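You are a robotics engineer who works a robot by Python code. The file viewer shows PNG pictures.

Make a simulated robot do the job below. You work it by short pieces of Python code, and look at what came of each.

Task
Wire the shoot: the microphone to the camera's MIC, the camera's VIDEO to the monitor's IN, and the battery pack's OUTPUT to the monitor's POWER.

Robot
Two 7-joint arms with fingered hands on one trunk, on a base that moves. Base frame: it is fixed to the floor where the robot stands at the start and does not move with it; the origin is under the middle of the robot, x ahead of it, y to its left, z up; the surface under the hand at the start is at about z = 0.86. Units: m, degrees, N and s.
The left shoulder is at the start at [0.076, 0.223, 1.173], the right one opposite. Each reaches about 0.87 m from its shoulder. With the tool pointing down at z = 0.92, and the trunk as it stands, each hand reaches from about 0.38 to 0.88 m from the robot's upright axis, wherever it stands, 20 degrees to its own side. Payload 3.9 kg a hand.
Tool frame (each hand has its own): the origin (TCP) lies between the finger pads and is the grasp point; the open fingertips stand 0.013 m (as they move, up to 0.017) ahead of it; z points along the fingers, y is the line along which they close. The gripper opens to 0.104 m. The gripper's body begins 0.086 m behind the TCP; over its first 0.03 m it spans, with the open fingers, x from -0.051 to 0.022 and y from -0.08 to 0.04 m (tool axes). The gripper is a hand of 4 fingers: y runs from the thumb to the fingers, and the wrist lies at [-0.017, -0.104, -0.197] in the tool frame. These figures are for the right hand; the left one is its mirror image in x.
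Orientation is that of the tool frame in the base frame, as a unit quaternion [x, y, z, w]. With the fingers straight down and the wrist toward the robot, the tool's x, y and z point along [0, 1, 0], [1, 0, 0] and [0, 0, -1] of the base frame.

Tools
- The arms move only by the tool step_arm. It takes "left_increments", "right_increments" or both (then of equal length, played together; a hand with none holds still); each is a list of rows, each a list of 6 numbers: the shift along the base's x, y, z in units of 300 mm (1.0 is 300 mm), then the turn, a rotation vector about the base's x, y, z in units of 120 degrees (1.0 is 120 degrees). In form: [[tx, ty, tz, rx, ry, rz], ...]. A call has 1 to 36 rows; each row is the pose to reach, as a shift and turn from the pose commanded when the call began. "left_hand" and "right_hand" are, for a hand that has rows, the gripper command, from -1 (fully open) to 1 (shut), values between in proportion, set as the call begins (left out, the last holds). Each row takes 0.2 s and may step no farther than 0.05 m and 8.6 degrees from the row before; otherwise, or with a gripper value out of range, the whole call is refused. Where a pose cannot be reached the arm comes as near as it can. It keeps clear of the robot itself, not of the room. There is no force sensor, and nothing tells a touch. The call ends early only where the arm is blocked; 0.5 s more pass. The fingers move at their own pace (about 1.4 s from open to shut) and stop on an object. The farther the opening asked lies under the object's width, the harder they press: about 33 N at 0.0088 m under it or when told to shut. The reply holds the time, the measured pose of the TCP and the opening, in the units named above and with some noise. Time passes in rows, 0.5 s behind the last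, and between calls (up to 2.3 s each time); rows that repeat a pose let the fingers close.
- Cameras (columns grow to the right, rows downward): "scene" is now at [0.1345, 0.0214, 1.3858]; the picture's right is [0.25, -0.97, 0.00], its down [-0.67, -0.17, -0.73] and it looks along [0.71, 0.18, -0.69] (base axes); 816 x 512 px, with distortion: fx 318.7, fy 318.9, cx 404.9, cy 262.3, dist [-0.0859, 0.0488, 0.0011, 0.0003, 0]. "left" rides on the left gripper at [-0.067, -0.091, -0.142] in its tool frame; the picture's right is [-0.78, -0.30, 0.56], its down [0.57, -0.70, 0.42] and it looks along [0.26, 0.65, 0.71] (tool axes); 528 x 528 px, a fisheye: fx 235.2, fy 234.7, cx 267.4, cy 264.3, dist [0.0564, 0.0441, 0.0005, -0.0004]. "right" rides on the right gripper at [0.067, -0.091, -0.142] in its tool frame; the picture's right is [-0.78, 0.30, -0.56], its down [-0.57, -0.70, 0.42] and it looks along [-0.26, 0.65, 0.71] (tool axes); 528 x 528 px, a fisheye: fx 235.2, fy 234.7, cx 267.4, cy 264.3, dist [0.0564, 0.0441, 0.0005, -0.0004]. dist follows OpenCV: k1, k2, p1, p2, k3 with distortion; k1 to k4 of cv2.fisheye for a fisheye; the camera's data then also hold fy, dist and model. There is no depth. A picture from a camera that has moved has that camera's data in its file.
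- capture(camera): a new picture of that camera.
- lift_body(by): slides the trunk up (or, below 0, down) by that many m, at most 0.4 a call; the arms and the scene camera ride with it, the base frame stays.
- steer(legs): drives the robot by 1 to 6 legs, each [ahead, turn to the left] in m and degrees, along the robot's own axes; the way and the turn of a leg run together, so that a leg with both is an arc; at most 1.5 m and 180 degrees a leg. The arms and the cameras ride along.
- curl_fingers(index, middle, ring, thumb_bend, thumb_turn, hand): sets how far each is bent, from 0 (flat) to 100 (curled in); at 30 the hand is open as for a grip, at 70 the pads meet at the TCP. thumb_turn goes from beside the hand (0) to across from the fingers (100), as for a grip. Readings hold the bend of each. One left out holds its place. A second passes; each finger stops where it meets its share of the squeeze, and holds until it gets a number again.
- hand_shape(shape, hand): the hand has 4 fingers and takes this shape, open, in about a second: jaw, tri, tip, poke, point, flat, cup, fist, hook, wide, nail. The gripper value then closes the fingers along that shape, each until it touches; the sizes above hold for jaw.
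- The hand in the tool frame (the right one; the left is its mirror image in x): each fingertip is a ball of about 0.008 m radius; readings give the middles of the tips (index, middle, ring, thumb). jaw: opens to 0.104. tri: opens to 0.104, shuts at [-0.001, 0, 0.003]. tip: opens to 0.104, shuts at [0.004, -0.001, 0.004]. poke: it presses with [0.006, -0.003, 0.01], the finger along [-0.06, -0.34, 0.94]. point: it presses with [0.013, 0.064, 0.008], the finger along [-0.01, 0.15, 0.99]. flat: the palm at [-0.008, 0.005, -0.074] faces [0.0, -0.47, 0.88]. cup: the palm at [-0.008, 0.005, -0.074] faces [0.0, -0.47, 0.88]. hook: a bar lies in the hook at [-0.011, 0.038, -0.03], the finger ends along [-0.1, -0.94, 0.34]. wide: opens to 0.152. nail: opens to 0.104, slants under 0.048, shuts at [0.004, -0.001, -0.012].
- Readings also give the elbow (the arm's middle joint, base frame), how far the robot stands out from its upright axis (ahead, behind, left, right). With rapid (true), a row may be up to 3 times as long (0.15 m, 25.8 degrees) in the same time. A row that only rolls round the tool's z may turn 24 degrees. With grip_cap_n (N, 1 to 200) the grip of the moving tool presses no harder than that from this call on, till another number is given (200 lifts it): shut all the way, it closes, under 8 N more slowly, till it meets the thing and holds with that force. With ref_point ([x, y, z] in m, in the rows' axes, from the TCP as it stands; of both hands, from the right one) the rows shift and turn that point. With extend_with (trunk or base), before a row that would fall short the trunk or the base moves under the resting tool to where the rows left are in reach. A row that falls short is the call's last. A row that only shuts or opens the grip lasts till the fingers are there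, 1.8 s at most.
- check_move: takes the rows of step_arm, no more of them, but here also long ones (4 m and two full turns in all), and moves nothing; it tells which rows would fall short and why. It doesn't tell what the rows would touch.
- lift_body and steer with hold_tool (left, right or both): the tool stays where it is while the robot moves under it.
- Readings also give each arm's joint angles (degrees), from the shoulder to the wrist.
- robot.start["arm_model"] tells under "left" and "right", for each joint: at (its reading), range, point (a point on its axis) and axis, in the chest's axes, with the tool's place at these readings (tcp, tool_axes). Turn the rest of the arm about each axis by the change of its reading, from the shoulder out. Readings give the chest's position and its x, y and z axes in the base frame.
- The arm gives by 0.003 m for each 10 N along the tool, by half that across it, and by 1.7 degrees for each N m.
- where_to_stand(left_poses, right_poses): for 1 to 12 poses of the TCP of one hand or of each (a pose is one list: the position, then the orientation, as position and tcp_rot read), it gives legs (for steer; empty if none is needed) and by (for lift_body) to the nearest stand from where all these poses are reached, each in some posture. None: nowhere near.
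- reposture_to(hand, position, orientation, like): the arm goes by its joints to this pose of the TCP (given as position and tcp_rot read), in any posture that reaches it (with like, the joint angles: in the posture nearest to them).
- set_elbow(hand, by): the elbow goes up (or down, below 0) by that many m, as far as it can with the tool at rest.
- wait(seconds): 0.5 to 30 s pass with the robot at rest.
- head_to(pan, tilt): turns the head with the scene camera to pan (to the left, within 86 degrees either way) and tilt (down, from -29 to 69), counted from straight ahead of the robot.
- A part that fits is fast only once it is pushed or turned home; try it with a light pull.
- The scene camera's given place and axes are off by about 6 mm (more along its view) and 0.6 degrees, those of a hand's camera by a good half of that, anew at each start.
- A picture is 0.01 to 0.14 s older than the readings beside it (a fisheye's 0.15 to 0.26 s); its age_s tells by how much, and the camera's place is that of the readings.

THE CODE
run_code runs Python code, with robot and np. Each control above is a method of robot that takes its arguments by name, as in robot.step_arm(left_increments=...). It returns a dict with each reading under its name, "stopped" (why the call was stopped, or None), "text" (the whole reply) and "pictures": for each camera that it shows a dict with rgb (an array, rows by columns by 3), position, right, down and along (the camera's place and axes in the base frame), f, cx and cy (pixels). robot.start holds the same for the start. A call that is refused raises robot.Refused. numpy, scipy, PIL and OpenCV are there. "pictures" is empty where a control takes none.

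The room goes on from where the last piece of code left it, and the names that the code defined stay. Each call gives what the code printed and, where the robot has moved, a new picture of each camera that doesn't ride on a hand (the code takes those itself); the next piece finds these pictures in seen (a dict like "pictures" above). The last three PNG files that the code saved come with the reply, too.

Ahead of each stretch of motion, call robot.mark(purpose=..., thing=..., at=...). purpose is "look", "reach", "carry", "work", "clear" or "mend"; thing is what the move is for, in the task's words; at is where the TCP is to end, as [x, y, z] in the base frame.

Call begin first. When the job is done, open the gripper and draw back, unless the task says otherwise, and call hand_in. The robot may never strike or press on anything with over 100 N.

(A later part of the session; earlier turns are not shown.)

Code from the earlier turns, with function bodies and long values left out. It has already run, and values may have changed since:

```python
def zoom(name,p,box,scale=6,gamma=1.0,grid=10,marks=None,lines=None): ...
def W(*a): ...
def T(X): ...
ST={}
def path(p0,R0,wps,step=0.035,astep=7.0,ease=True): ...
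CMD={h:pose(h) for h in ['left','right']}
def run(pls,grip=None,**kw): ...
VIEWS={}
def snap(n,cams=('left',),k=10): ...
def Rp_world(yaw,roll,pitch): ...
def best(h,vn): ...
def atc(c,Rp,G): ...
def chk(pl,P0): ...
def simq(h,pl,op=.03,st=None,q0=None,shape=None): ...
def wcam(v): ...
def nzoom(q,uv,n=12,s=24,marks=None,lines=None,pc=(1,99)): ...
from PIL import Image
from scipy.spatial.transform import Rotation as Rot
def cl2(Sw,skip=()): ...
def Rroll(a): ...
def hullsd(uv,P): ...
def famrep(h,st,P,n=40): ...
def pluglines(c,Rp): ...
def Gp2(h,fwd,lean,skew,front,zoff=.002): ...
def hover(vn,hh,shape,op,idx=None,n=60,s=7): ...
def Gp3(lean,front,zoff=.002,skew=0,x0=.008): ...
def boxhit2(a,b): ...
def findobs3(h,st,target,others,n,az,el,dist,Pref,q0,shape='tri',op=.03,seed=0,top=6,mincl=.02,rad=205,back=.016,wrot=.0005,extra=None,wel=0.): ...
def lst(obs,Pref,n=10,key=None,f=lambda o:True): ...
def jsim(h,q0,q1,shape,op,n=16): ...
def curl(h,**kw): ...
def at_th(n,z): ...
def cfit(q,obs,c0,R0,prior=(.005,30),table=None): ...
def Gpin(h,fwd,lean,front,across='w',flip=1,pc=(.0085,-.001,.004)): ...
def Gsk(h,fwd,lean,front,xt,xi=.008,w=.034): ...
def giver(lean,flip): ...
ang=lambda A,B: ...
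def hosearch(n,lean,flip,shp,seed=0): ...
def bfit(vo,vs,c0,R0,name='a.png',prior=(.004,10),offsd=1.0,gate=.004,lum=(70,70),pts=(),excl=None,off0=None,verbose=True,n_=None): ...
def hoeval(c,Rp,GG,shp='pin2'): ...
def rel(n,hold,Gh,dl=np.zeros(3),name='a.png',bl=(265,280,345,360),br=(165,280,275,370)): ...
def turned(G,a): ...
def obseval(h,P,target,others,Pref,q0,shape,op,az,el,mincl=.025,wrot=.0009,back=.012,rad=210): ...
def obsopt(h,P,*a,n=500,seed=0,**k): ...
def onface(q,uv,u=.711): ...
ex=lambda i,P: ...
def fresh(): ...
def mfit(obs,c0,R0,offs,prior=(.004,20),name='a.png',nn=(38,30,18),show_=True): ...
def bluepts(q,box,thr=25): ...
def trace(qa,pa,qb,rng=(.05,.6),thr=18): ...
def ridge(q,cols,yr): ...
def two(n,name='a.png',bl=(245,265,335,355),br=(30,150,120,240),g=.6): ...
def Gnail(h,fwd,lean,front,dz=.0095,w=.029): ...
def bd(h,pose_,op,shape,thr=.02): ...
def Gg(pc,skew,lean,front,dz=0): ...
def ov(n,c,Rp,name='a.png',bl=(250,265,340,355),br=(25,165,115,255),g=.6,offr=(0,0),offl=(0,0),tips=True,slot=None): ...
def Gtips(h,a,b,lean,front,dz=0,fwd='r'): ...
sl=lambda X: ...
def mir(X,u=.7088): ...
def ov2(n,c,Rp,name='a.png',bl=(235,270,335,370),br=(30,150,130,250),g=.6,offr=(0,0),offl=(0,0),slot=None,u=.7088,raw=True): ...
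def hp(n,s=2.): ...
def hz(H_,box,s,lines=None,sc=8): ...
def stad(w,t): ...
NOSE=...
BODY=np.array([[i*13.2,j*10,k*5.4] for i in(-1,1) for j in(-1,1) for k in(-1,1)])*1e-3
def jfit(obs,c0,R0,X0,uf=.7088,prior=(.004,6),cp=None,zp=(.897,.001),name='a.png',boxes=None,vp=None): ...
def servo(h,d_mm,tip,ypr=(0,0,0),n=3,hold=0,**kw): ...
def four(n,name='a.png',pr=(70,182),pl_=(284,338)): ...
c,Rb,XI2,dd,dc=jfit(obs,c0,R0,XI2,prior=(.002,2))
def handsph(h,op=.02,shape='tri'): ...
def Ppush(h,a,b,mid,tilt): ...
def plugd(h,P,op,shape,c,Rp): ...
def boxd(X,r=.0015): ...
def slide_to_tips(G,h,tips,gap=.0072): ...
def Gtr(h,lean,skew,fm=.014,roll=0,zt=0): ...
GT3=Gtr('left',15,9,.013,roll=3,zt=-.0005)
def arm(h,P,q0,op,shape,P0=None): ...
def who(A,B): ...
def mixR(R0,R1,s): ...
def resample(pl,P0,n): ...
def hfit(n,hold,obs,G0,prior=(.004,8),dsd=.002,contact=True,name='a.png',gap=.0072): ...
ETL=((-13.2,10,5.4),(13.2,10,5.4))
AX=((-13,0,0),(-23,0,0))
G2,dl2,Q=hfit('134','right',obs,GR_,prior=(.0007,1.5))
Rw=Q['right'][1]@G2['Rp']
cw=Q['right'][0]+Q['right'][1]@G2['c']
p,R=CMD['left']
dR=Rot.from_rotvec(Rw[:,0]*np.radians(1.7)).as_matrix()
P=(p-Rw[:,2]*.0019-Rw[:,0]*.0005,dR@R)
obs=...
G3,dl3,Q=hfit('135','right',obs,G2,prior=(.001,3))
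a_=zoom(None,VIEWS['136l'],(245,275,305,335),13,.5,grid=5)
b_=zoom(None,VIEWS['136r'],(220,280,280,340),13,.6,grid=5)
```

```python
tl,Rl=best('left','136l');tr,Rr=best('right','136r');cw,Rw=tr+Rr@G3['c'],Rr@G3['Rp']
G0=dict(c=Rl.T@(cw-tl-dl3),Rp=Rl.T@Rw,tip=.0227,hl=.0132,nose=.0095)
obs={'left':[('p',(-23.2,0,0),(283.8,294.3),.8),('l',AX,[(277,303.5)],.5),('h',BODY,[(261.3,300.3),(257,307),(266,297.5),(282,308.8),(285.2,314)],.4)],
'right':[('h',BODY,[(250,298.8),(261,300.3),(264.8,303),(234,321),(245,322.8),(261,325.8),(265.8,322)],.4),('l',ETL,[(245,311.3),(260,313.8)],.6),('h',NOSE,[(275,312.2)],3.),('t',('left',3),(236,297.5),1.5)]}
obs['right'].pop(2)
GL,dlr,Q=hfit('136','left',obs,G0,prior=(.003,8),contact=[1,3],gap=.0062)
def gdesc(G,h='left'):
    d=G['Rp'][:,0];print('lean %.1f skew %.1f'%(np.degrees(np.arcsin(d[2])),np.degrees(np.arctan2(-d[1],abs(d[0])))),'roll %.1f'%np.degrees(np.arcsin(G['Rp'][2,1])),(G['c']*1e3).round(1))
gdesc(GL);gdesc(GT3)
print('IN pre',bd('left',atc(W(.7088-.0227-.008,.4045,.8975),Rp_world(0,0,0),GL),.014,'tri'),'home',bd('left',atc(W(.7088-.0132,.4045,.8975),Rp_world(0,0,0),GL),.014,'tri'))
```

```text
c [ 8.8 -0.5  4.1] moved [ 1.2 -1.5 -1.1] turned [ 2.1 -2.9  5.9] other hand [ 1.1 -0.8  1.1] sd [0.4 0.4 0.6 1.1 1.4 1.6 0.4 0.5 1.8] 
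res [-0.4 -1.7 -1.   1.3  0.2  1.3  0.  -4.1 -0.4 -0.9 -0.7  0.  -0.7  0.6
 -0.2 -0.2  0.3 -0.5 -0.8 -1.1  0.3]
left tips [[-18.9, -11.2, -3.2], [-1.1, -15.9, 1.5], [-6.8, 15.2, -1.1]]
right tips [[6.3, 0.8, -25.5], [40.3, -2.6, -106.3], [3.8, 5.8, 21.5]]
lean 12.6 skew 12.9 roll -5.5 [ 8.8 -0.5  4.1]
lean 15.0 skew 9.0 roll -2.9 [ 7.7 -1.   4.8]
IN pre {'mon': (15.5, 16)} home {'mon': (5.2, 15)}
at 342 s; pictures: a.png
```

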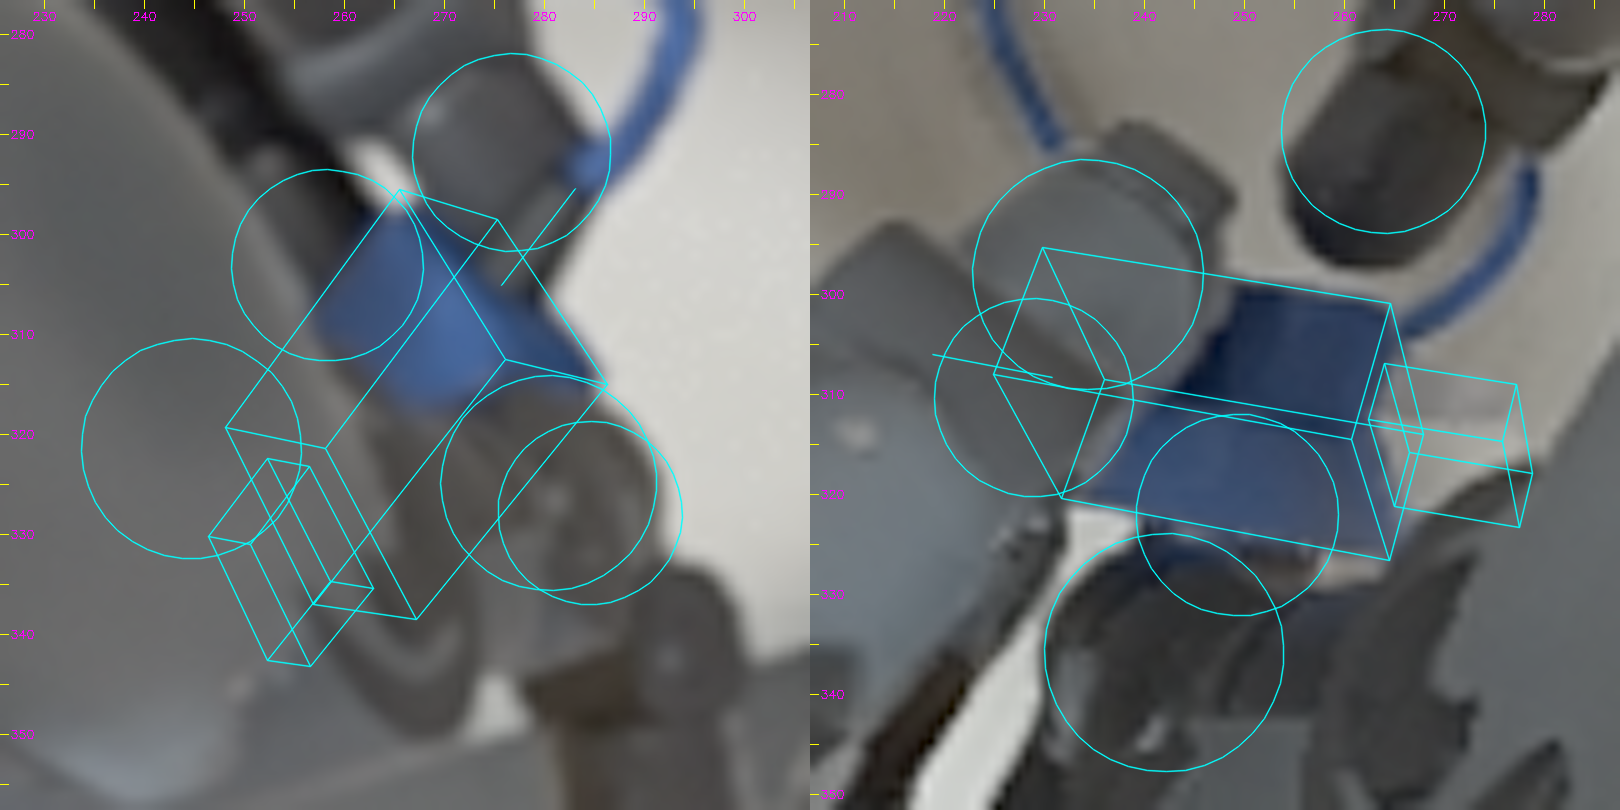

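```python
PV=VIEWS['125r']['CMD']['right']
PI=atc(W(.7088-.0227-.009,.405,.8975),Rp_world(0,0,0),GL)
p,R=CMD['left']
plL=path(p,R,[(p+W(-.008,.03,-.002),mixR(R,PI[1],.05)),(W(.672,.29,1.0),mixR(R,PI[1],.62)),(PI[0]+W(.001,-.012,.045),mixR(R,PI[1],.95)),PI],step=.032,astep=7)
p,R=CMD['right']
plR=path(p,R,[(p-R[:,2]*.028,R),(W(.722,.11,1.01),mixR(R,PV[1],.45)),(W(.715,.165,.95),mixR(R,PV[1],.9)),PV],step=.022,astep=5)
n=len(plL);print(n,len(plR));plR=resample(plR,CMD['right'],n);print(chk(plL,CMD['left']),chk(plR,CMD['right']))
SL,_=simq('left',plL,.014,shape='tri');SR,_=simq('right',plR,.032,shape='pin2')
def plugsph(P,G): return np.array([np.r_[P[0]+P[1]@(G['c']+G['Rp']@np.array(x)),r] for x,r in(((.018,.004,0),.004),((.018,-.004,0),.004),((.007,.005,0),.007),((.007,-.005,0),.007))])
print([(who(a_,b_)[0],who(plugsph(P,GL),b_)[0],round(cl2(plugsph(P,GL))['mon'][0]*1e3)) for a_,b_,P in zip(SL,SR,plL)])
```

```text
16 13
(np.float64(0.03), np.float64(6.5)) (np.float64(0.016), np.float64(3.5))
left 16 rows err 0.0000 margin 34 q [ 55.  48. -68.  83. 108. -48. -79.] elbow [0.38 0.7  1.21] {'cambody': (0.023, 13, 27), 'mon': (0.016, 15, 16)}
right 16 rows err 0.0001 margin 41 q [ 44.  50. -66.  91.  45. -40.  57.] elbow [ 0.34 -0.08  1.18] {}
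[(np.float64(12.2), np.float64(11.3), 140), (np.float64(32.5), np.float64(34.4), 120), (np.float64(49.9), np.float64(53.1), 106), (np.float64(58.9), np.float64(64.1), 94), (np.float64(65.9), np.float64(74.7), 85), (np.float64(74.6), np.float64(86.2), 77), (np.float64(78.0), np.float64(95.7), 73), (np.float64(80.8), np.float64(105.5), 69), (np.float64(80.9), np.float64(116.5), 64), (np.float64(89.1), np.float64(131.9), 57), (np.float64(106.9), np.float64(150.9), 47), (np.float64(128.5), np.float64(169.7), 34), (np.float64(147.6), np.float64(183.1), 17), (np.float64(160.5), np.float64(187.9), 9), (np.float64(164.0), np.float64(187.9), 10), (np.float64(162.8), np.float64(187.3), 10)]
at 342 s; pictures: none, as the robot has not moved
```

```python
robot.mark(purpose='carry',thing="video plug to the monitor's IN",at=list(PI[0]))
run({'left':plL,'right':plR})
print(ST['left_bend'],ST['left_fingertips'])
snap('137',('left','right'),8)
t,R=best('left','137l');c,Rb=t+R@GL['c'],R@GL['Rp']
ov2('137',c,Rb,slot=XI2,bl=(210,280,310,380),br=(25,150,125,250),offr=(-1.5,1))
```

```text
left t 345.5 uvz [0.6681 0.4066 0.8994] err mm [ 0.3 -0.  -0.1] rot err [-0.16 -0.08 -0.01] open 0.013 q [54.9, 47.8, -67.5, 82.5, 108.1, -48.4, -79.2] elbow [0.38 0.7  1.21] chest z 1.3044
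right t 345.5 uvz [0.7073 0.1908 0.899 ] err mm [0.1 0.5 0.8] rot err [ 0.2  -0.11  0.04] open 0.0335 q [43.8, 49.2, -65.1, 90.3, 45.1, -39.4, 56.0] elbow [ 0.34 -0.08  1.17] chest z 1.3044
["left joints allow a turn about the tool's z of: [140.0, -30.0]", "right joints allow a turn about the tool's z of: [120.0, -20.0]"]
[66.0, 64.0, 100.0, 64.0, 100.0] [[-0.0086, 0.0133, 0.0032], [0.0113, 0.0153, 0.004], [0.0302, -0.0045, -0.0643], [-0.001, -0.0139, 0.0022]]
at 345 s; pictures: scene, a.png, raw.png
```

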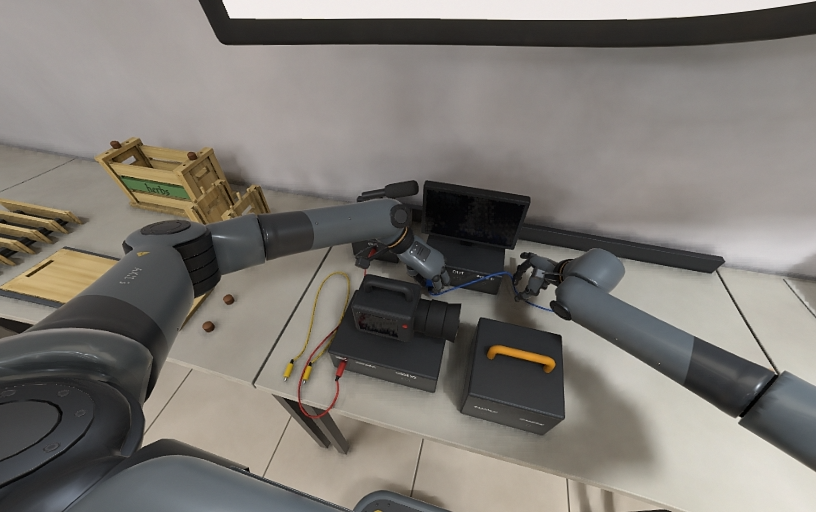

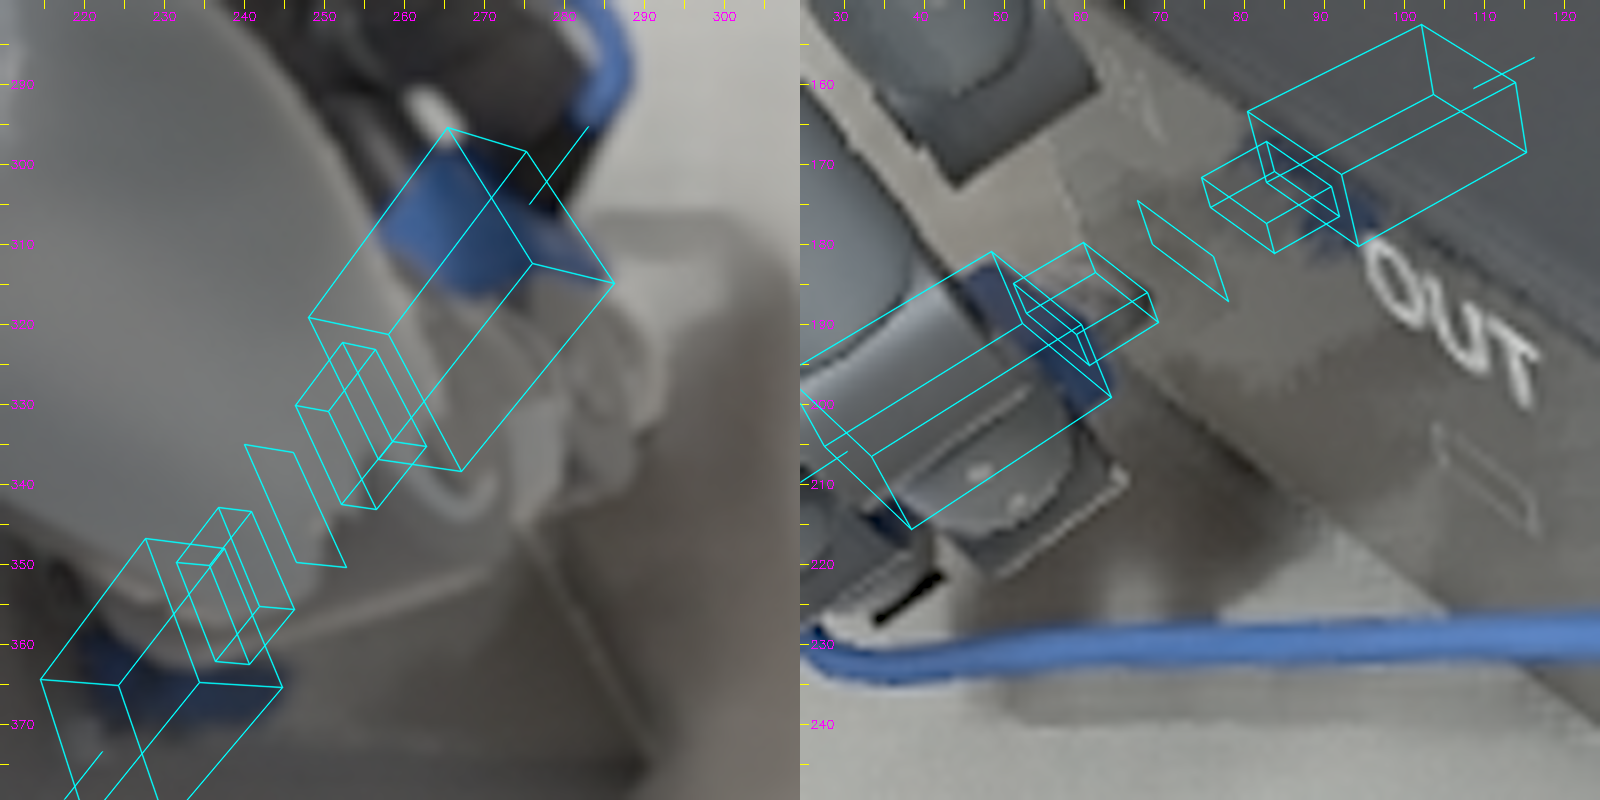

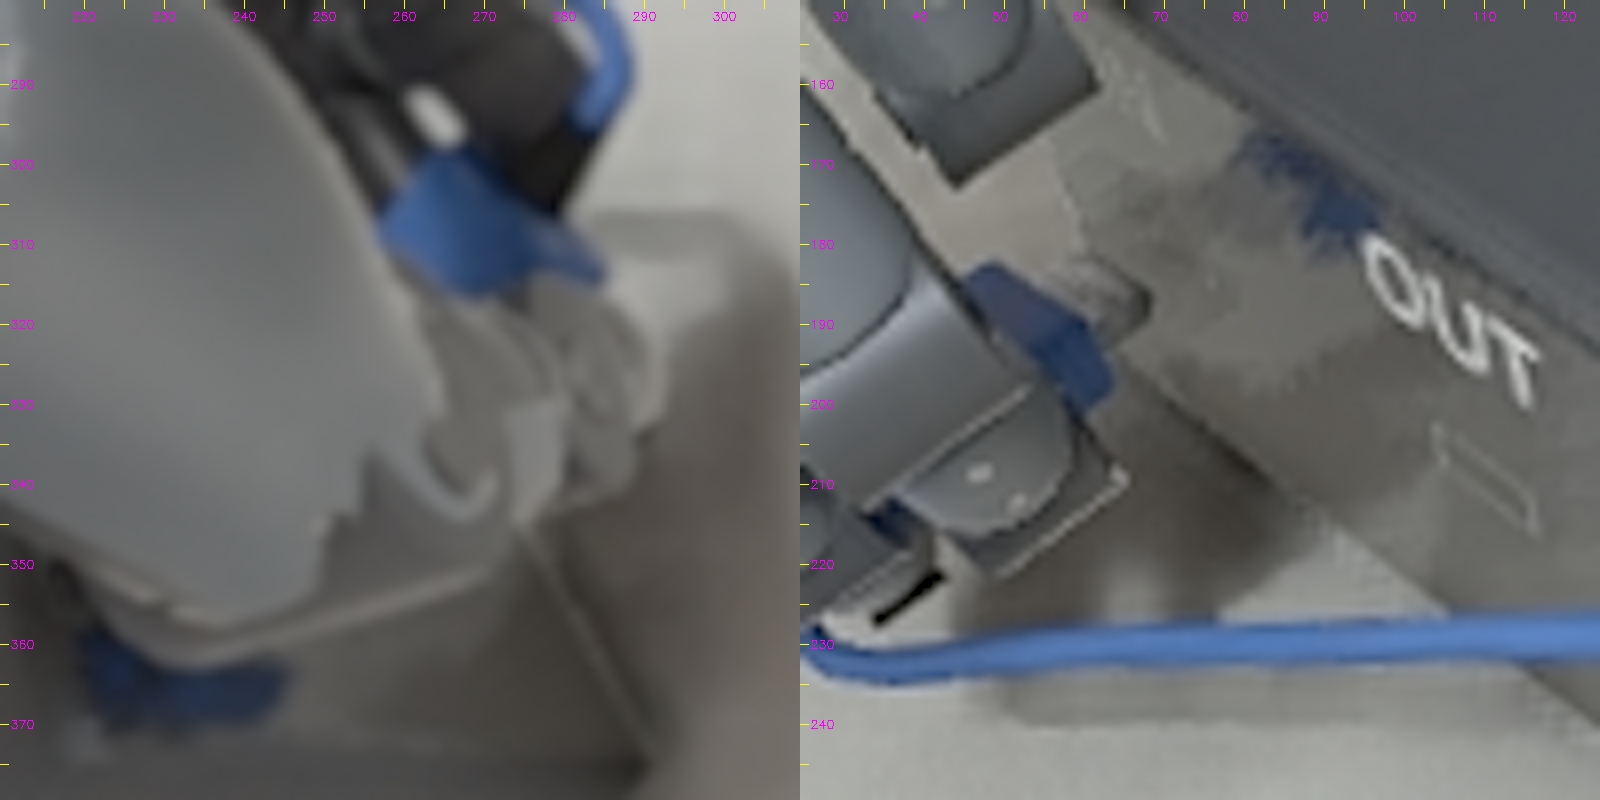

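```python
ql,qr=wcam('137l'),wcam('137r')
A=[nzoom(qr,(60,190),14,20,pc=(5,99)),nzoom(qr,(80,178),14,20,pc=(5,95)),nzoom(qr,(110,209),14,20,pc=(5,92))]
B=[nzoom(ql,(272,305),20,14),nzoom(ql,(232,366),20,14,pc=(1,95)),nzoom(ql,(282,364),20,14,pc=(1,97))]
Image.fromarray(np.vstack([np.hstack(A),np.hstack(B)])).save('a.png')
q5=wcam('115l');print(T(onface(q5,(325,371.5),.7110)-onface(q5,(274.2,344.3),.7110))*1e3)
q5=wcam('116l');print(T(onface(q5,(332.7,341.5),.7095)-onface(q5,(289,338.7),.7095))*1e3+[0,7.7,0])
```

```text
[-3.36854170e-14  3.42766807e+01 -3.58532220e+01]
[ 5.70039419e-14  3.52177964e+01 -3.27037260e+01]
at 345 s; pictures: a.png
```

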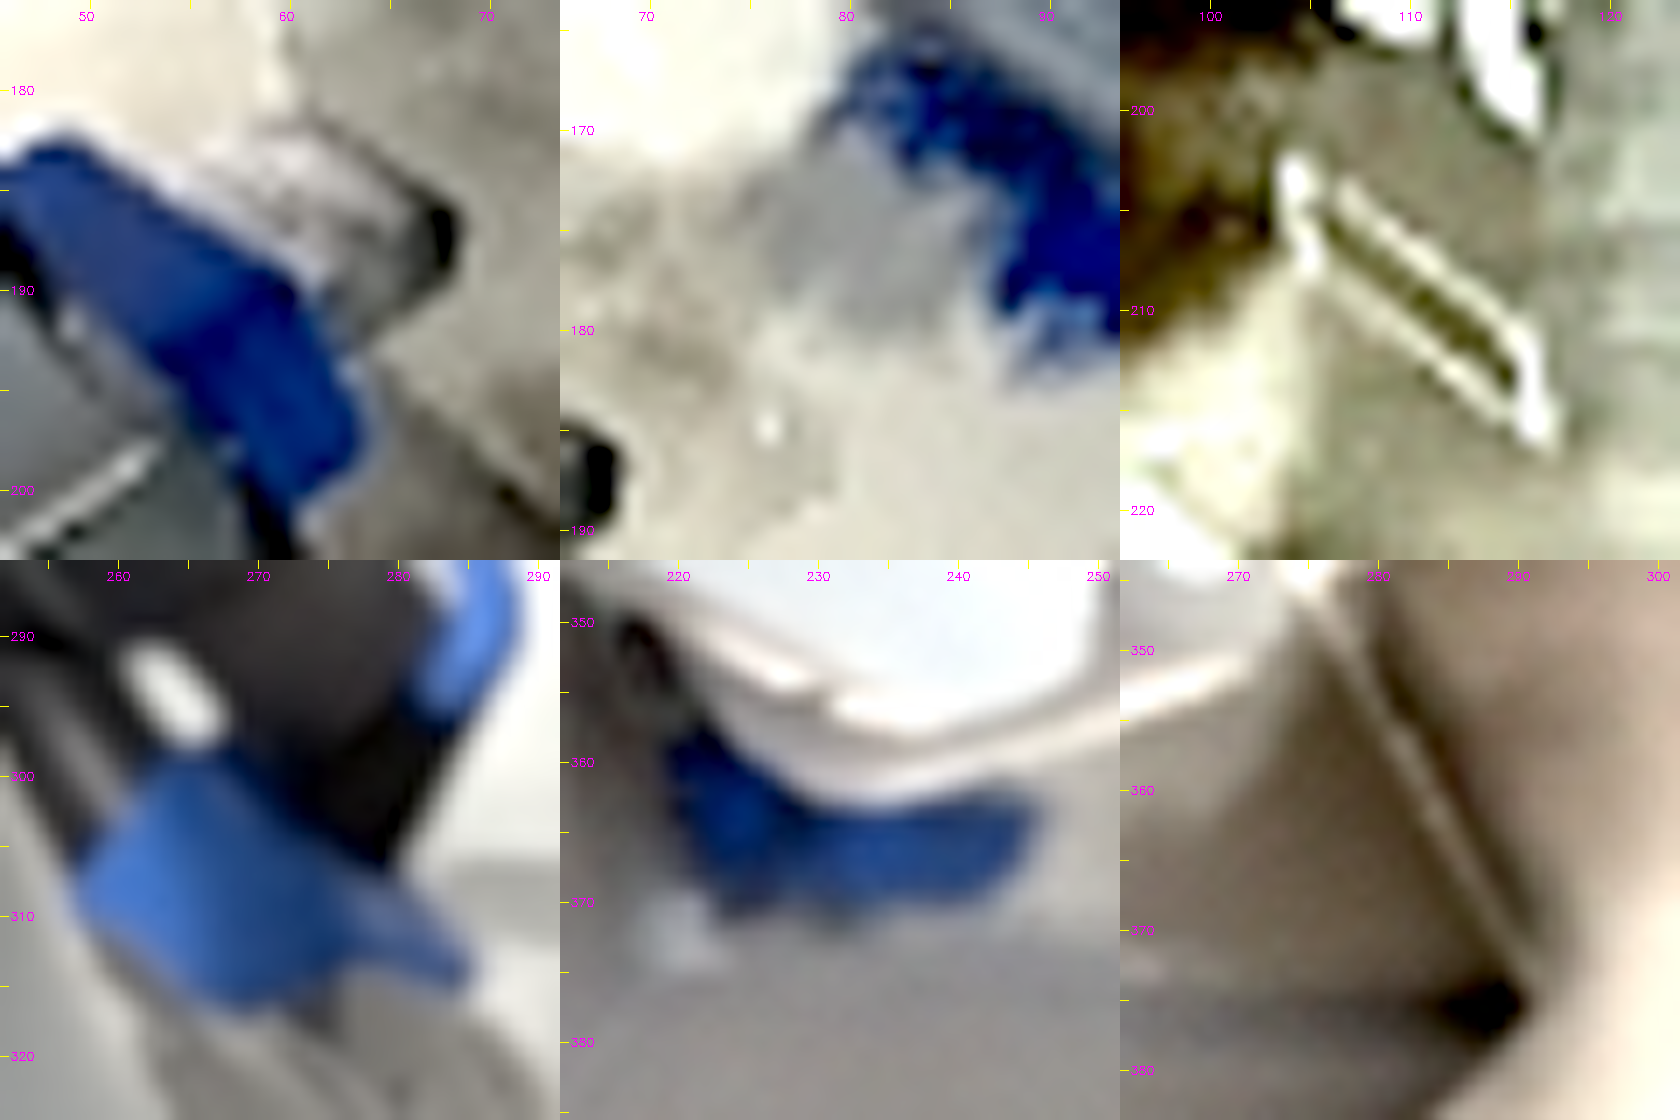

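```python
t,R=best('left','137l');c0,R0=t+R@GL['c'],R@GL['Rp']
obs={'137l':[('p',(-23.2,0,0),(283.6,294.6),.8),('h',BODY,[(261.3,301),(257,307.3),(282,309),(285.3,314)],.4),('mh',BODY,[(245.8,364),(242.5,369),(219.3,362)],.7),('s',(0,34.7,-34.3),(291,374.8),.9),('e',(.7092,.8626),[(277.5,348.5),(287,366.5)],.7)],
'137r':[('h',NOSE,[(61.5,181.3),(66,184.2),(68.4,187),(67.3,190.3),(64.8,192.5)],.35),('h',BODY,[(45.8,183.2),(49,182),(53,184.5),(59.5,188.8),(62,192.5),(63.8,197),(61.5,200.3)],.35),('mh',BODY,[(90,182.7),(80,167.5)],1.),('s',(0,0,0),(71.3,180.6),.35),('e',(.7092,.8626),[(72,199),(100,220.5)],.7)]}
c,Rb,XI2,dd,dc=jfit(obs,c0,R0,XI2,prior=(.002,3))
```

```text
c [0.6796 0.4053 0.8956] yaw,roll,pitch [0.9 0.5 0.8] +- [1.1 1.6 1.1] slot [0.7088 0.4047 0.8974] 
tip-slot mm [-6.8  0.9 -1.5] +- [0.3 0.8 0.6] cams [ 0.8  1.2 -0.7  1.8 -1.5  0.6] 
res [-0.9  1.2  0.7  0.1 -0.1 -0.5 -0.4  0.7 -3.   0.8 -0.1 -0.7  0.1  0.2
  0.7 -0.5  0.   1.4  0.7 -1.2 -1.1  0.5  0.3 -0.1 -2.1  1.7 -0.8  0.4
 -0.2  0.3  0.9]
at 345 s; pictures: a.png
```

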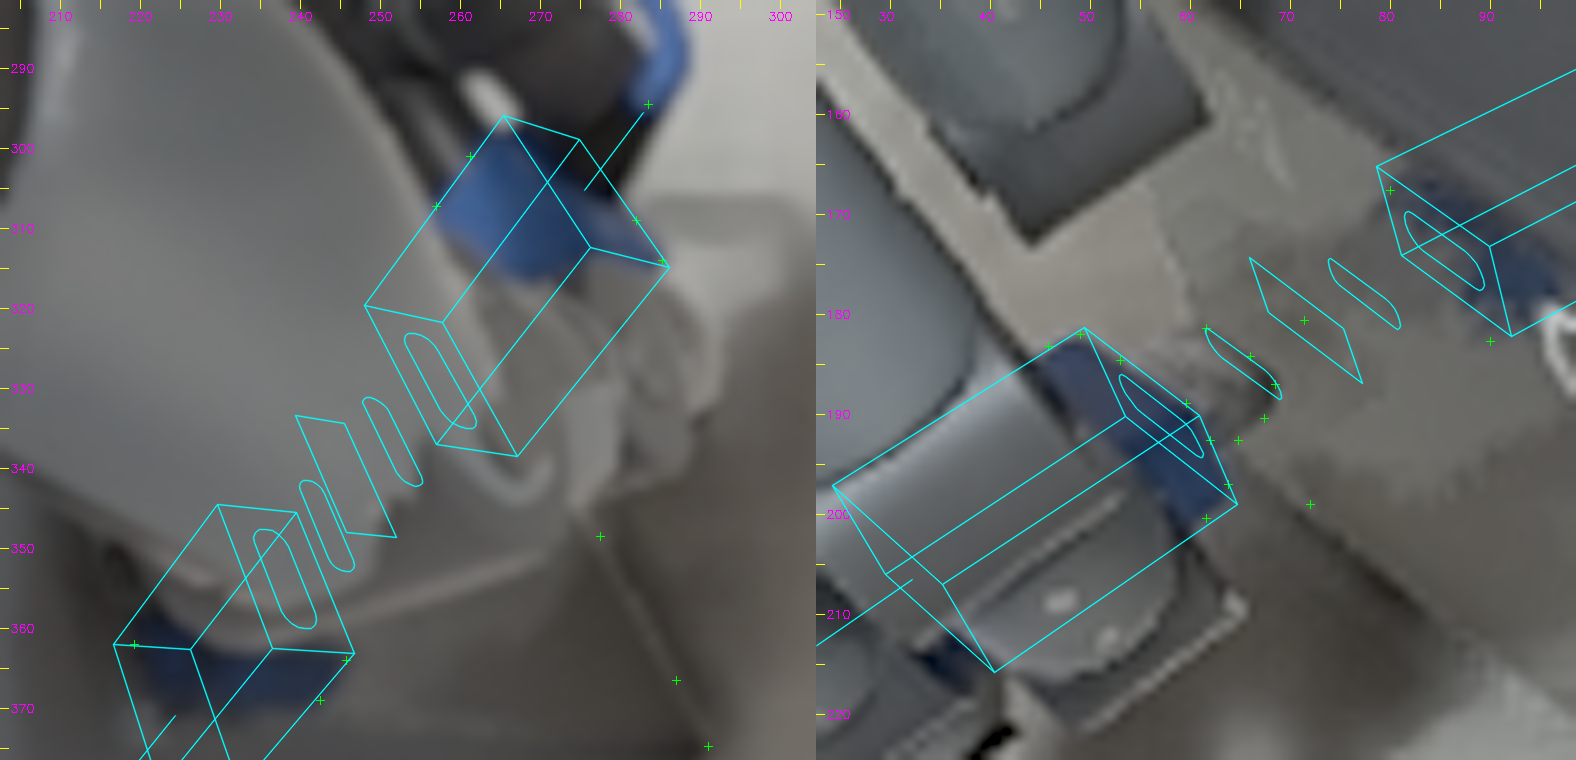

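```python
import inspect
snap('138',('left','right'))
four('138')
Image.fromarray(np.hstack([VIEWS['138l']['rgb'],VIEWS['138r']['rgb']]).astype(np.uint8)).save('c.png')
print(T(c),T(XI2),ST['left_opening'] if 'left_opening' in ST else [k for k in ST])
```

```text
[0.67958304 0.40525178 0.89564065] [0.7088     0.40465201 0.89741433] 0.013
at 345 s; pictures: a.png, b.png, c.png
```

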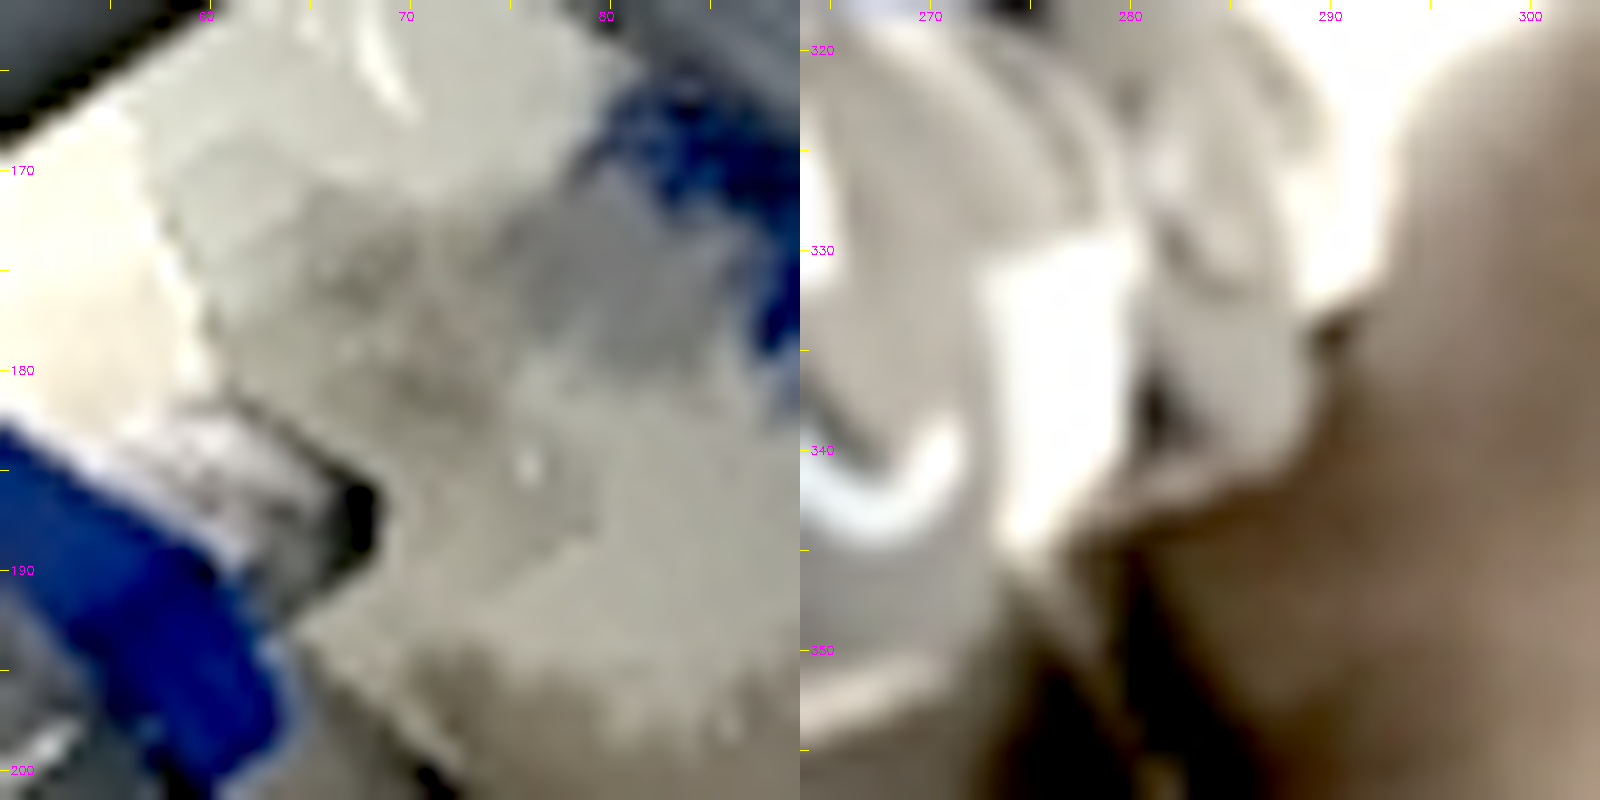

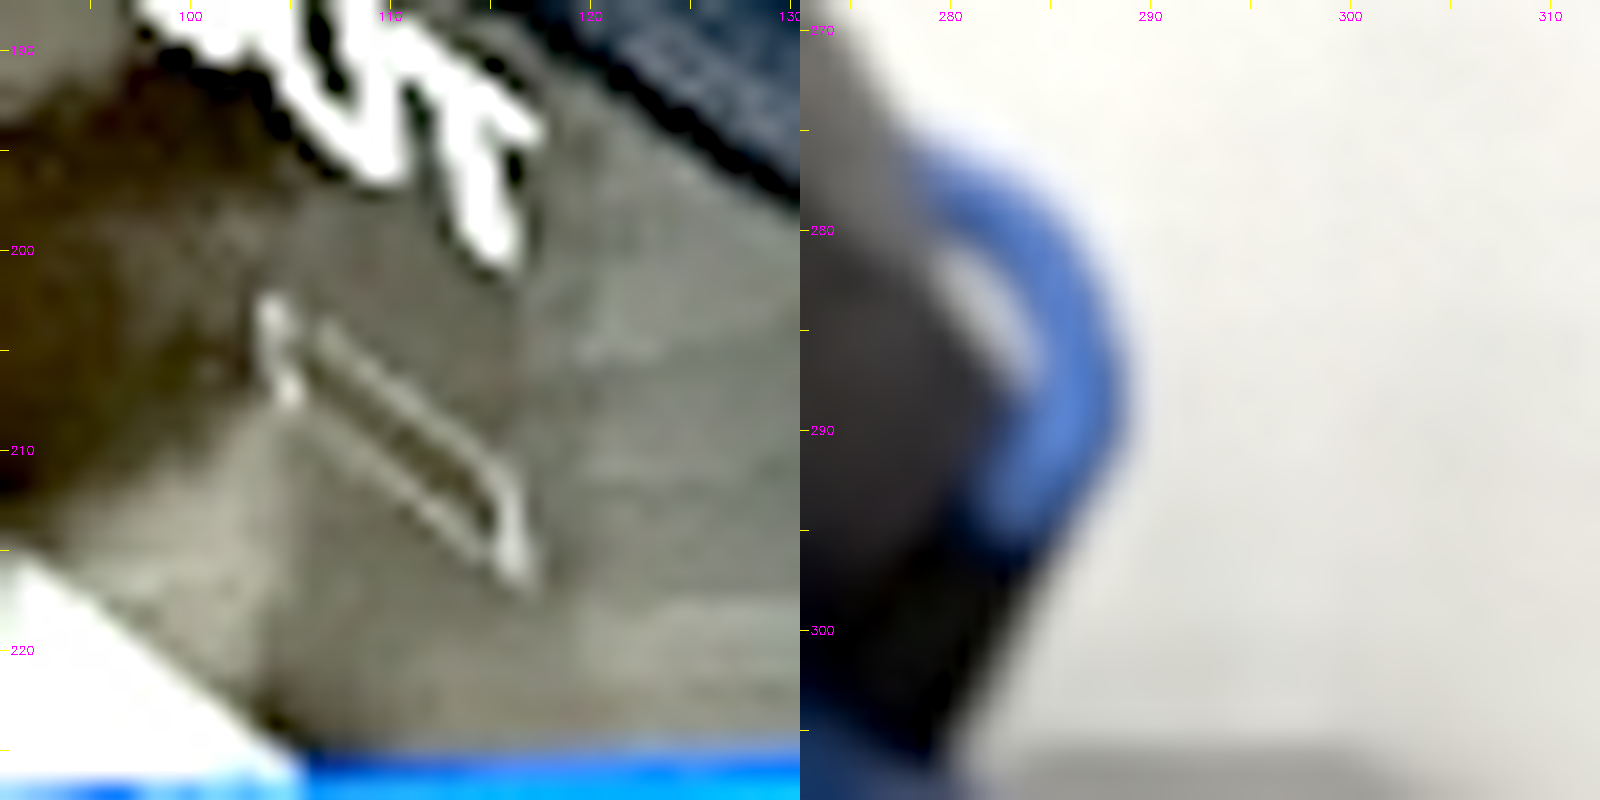

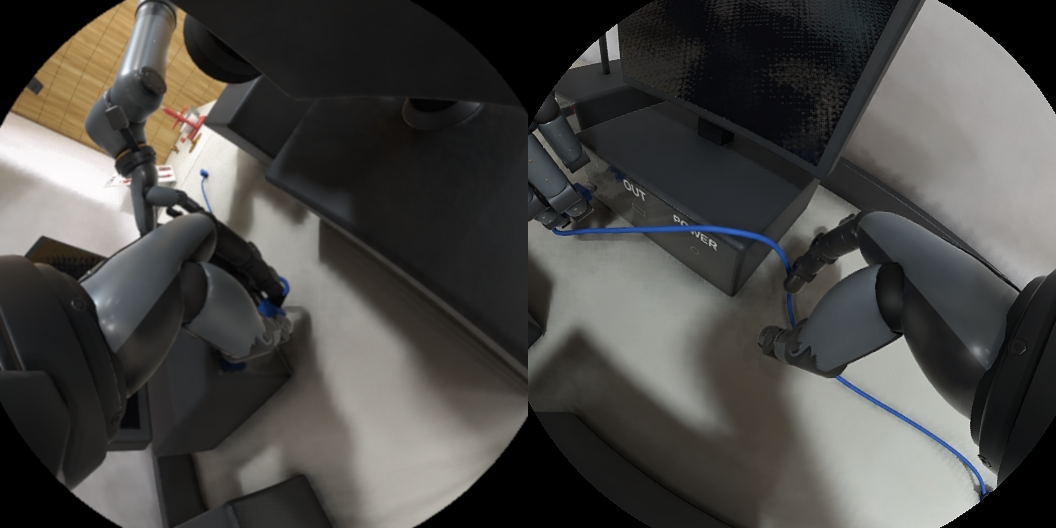

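```python
tipw=c+Rb[:,0]*.0224
pe=CMD['left'][0]+W(.016,-.0009,.0015)
robot.mark(purpose='work',thing="blue video lead's plug into the monitor's IN",at=[float(x) for x in pe])
p0=best('left','138l')
servo('left',(4.8,-0.9,1.5),tipw,ypr=(-0.5,0,0),n=3)
snap('139',('left','right'))
p1=best('left','139l');print('moved',T(p1[0]-p0[0])*1e3)
dR=p1[1]@p0[1].T;c139=p1[0]+dR@(c-p0[0]);R139=dR@Rb
print(T(c139+R139[:,0]*.0224-XI2)*1e3)
ov2('139',c139,R139,slot=XI2,br=(40,155,100,215),bl=(245,285,305,345))
```

```text
left t 346.2 uvz [0.674  0.4079 0.9   ] err mm [ 1.5  1.9 -1. ] rot err [-0.11 -0.1   0.02] open 0.013 q [55.3, 46.9, -67.1, 80.9, 108.5, -49.4, -80.2] elbow [0.38 0.69 1.21] chest z 1.3044
["left joints allow a turn about the tool's z of: [130.0, -30.0]"]
moved [4.76399238 0.18746318 0.62398699]
[-2.06833244  0.88169137 -0.85374373]
at 346 s; pictures: scene, a.png, raw.png
```

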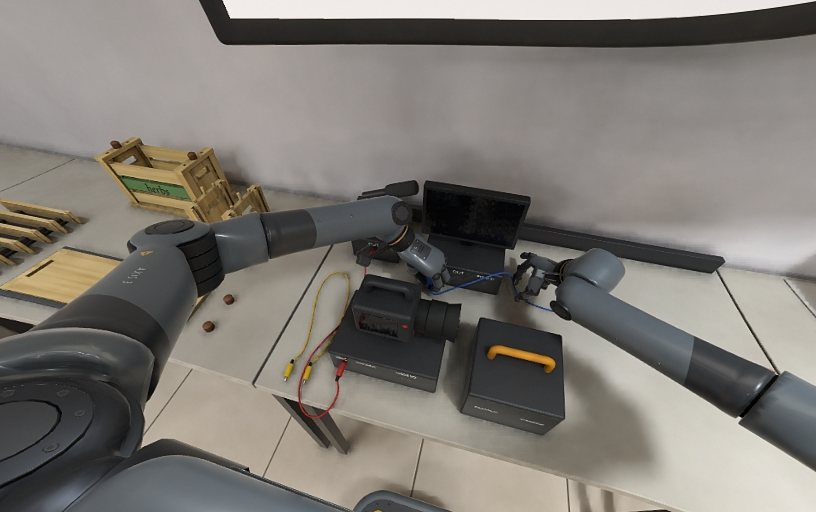

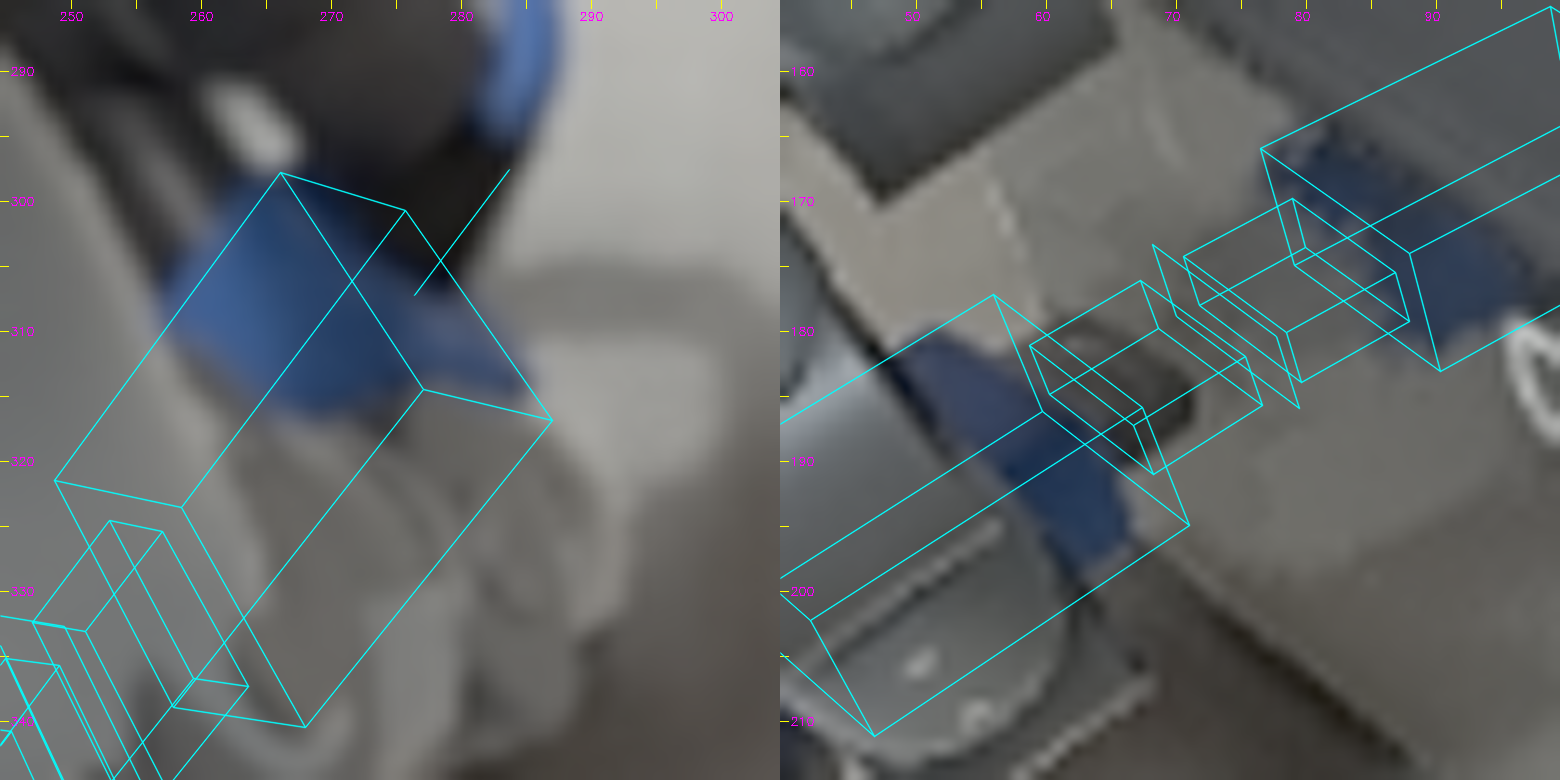

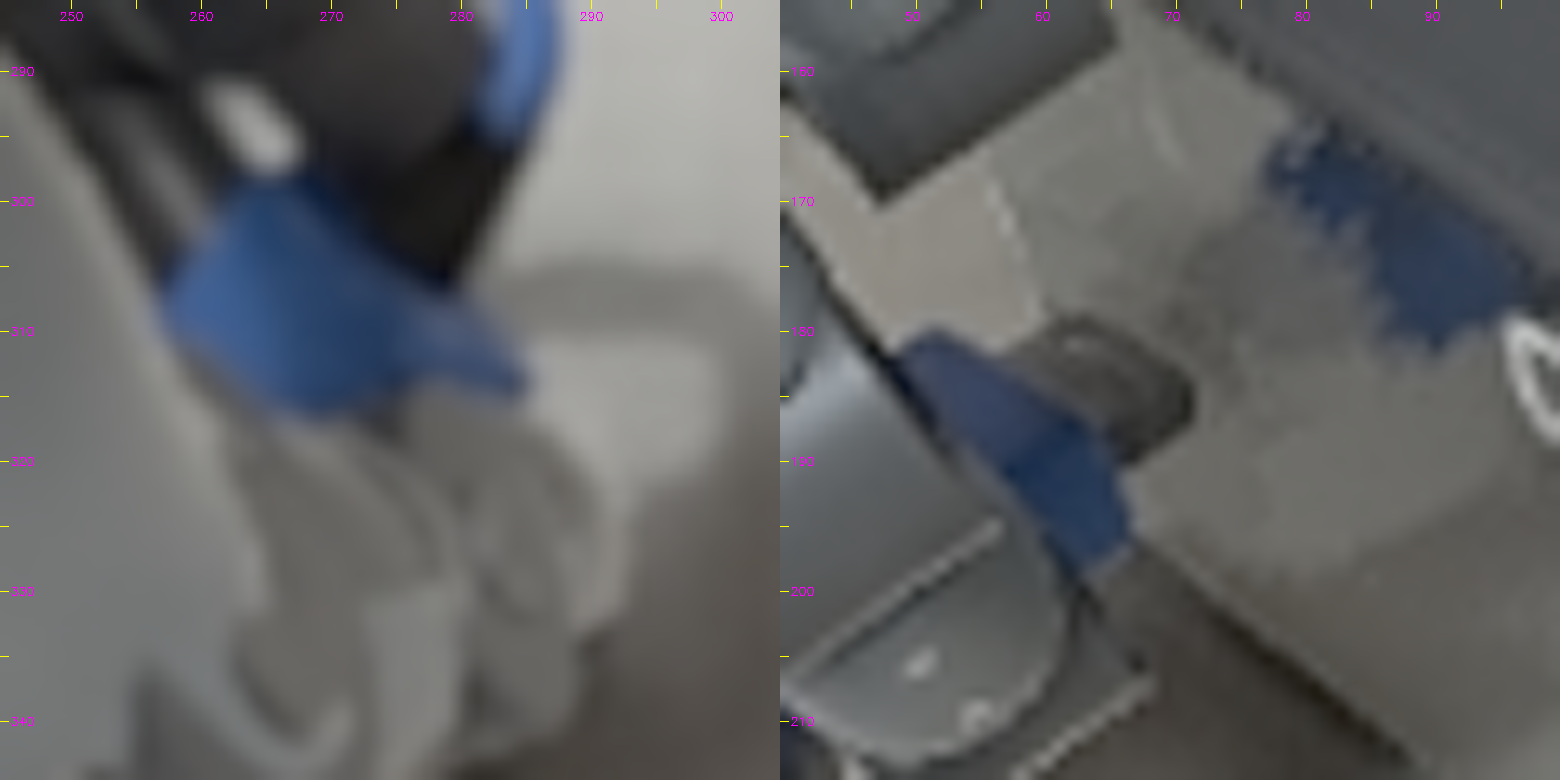

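```python
ks=list(globals().keys());print(ks[-70:])
for k in ['obs','OBS','cams','co','ob']:
    if k in globals():
        v=globals()[k]
        try:
            if isinstance(v,dict):
                for kk,vv in v.items():
                    if isinstance(vv,list): print(k,kk,[(o[0],(np.array(o[1]).shape if np.array(o[1]).size>8 else o[1]),o[2],o[3]) for o in vv])
                    else: print(k,kk,vv)
        except Exception as e: print(k,e)
four('139')
```

```text
['hp', 'names', 'H_', 'hz', 'XO', 'edges', 'stad', 'NOSE', 'BODY', 'jfit', 'XI2', 'dd', 'dc', 'servo', 'tipw', 'four', 'R0_', 'Gc', 'Rb2', 'XI3', 'dc2', 'c3', 'Rb3', 'dc3', '_hs7', 'Ppush', 'tilt', 'a_', 'b_', 'Pup', 'plugd', 'Gtr', 'tp', 'boxd', 'slide_to_tips', 'GT3', 'arm', 'who', 'lean_g', 'qg', 'Ag', 'Ag2', 'A1', 'A2', 'PG', 'PGpre', 'mixR', 'resample', 'AR', 'sw', 'GR_', 'hfit', 'ETL', 'ETR', 'AX', 'Q', 'eL', 'dl2', 'G3', 'dl3', 'G0', 'dlr', 'gdesc', 'PV', 'PI', 'plugsph', 'q5', 'pe', 'c139', 'R139']
obs 137l [('p', (-23.2, 0, 0), (283.6, 294.6), 0.8), ('h', (8, 3), [(261.3, 301), (257, 307.3), (282, 309), (285.3, 314)], 0.4), ('mh', (8, 3), [(245.8, 364), (242.5, 369), (219.3, 362)], 0.7), ('s', (0, 34.7, -34.3), (291, 374.8), 0.9), ('e', (0.7092, 0.8626), [(277.5, 348.5), (287, 366.5)], 0.7)]
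obs 137r [('h', (54, 3), [(61.5, 181.3), (66, 184.2), (68.4, 187), (67.3, 190.3), (64.8, 192.5)], 0.35), ('h', (8, 3), [(45.8, 183.2), (49, 182), (53, 184.5), (59.5, 188.8), (62, 192.5), (63.8, 197), (61.5, 200.3)], 0.35), ('mh', (8, 3), [(90, 182.7), (80, 167.5)], 1.0), ('s', (0, 0, 0), (71.3, 180.6), 0.35), ('e', (0.7092, 0.8626), [(72, 199), (100, 220.5)], 0.7)]
at 346 s; pictures: a.png, b.png
```

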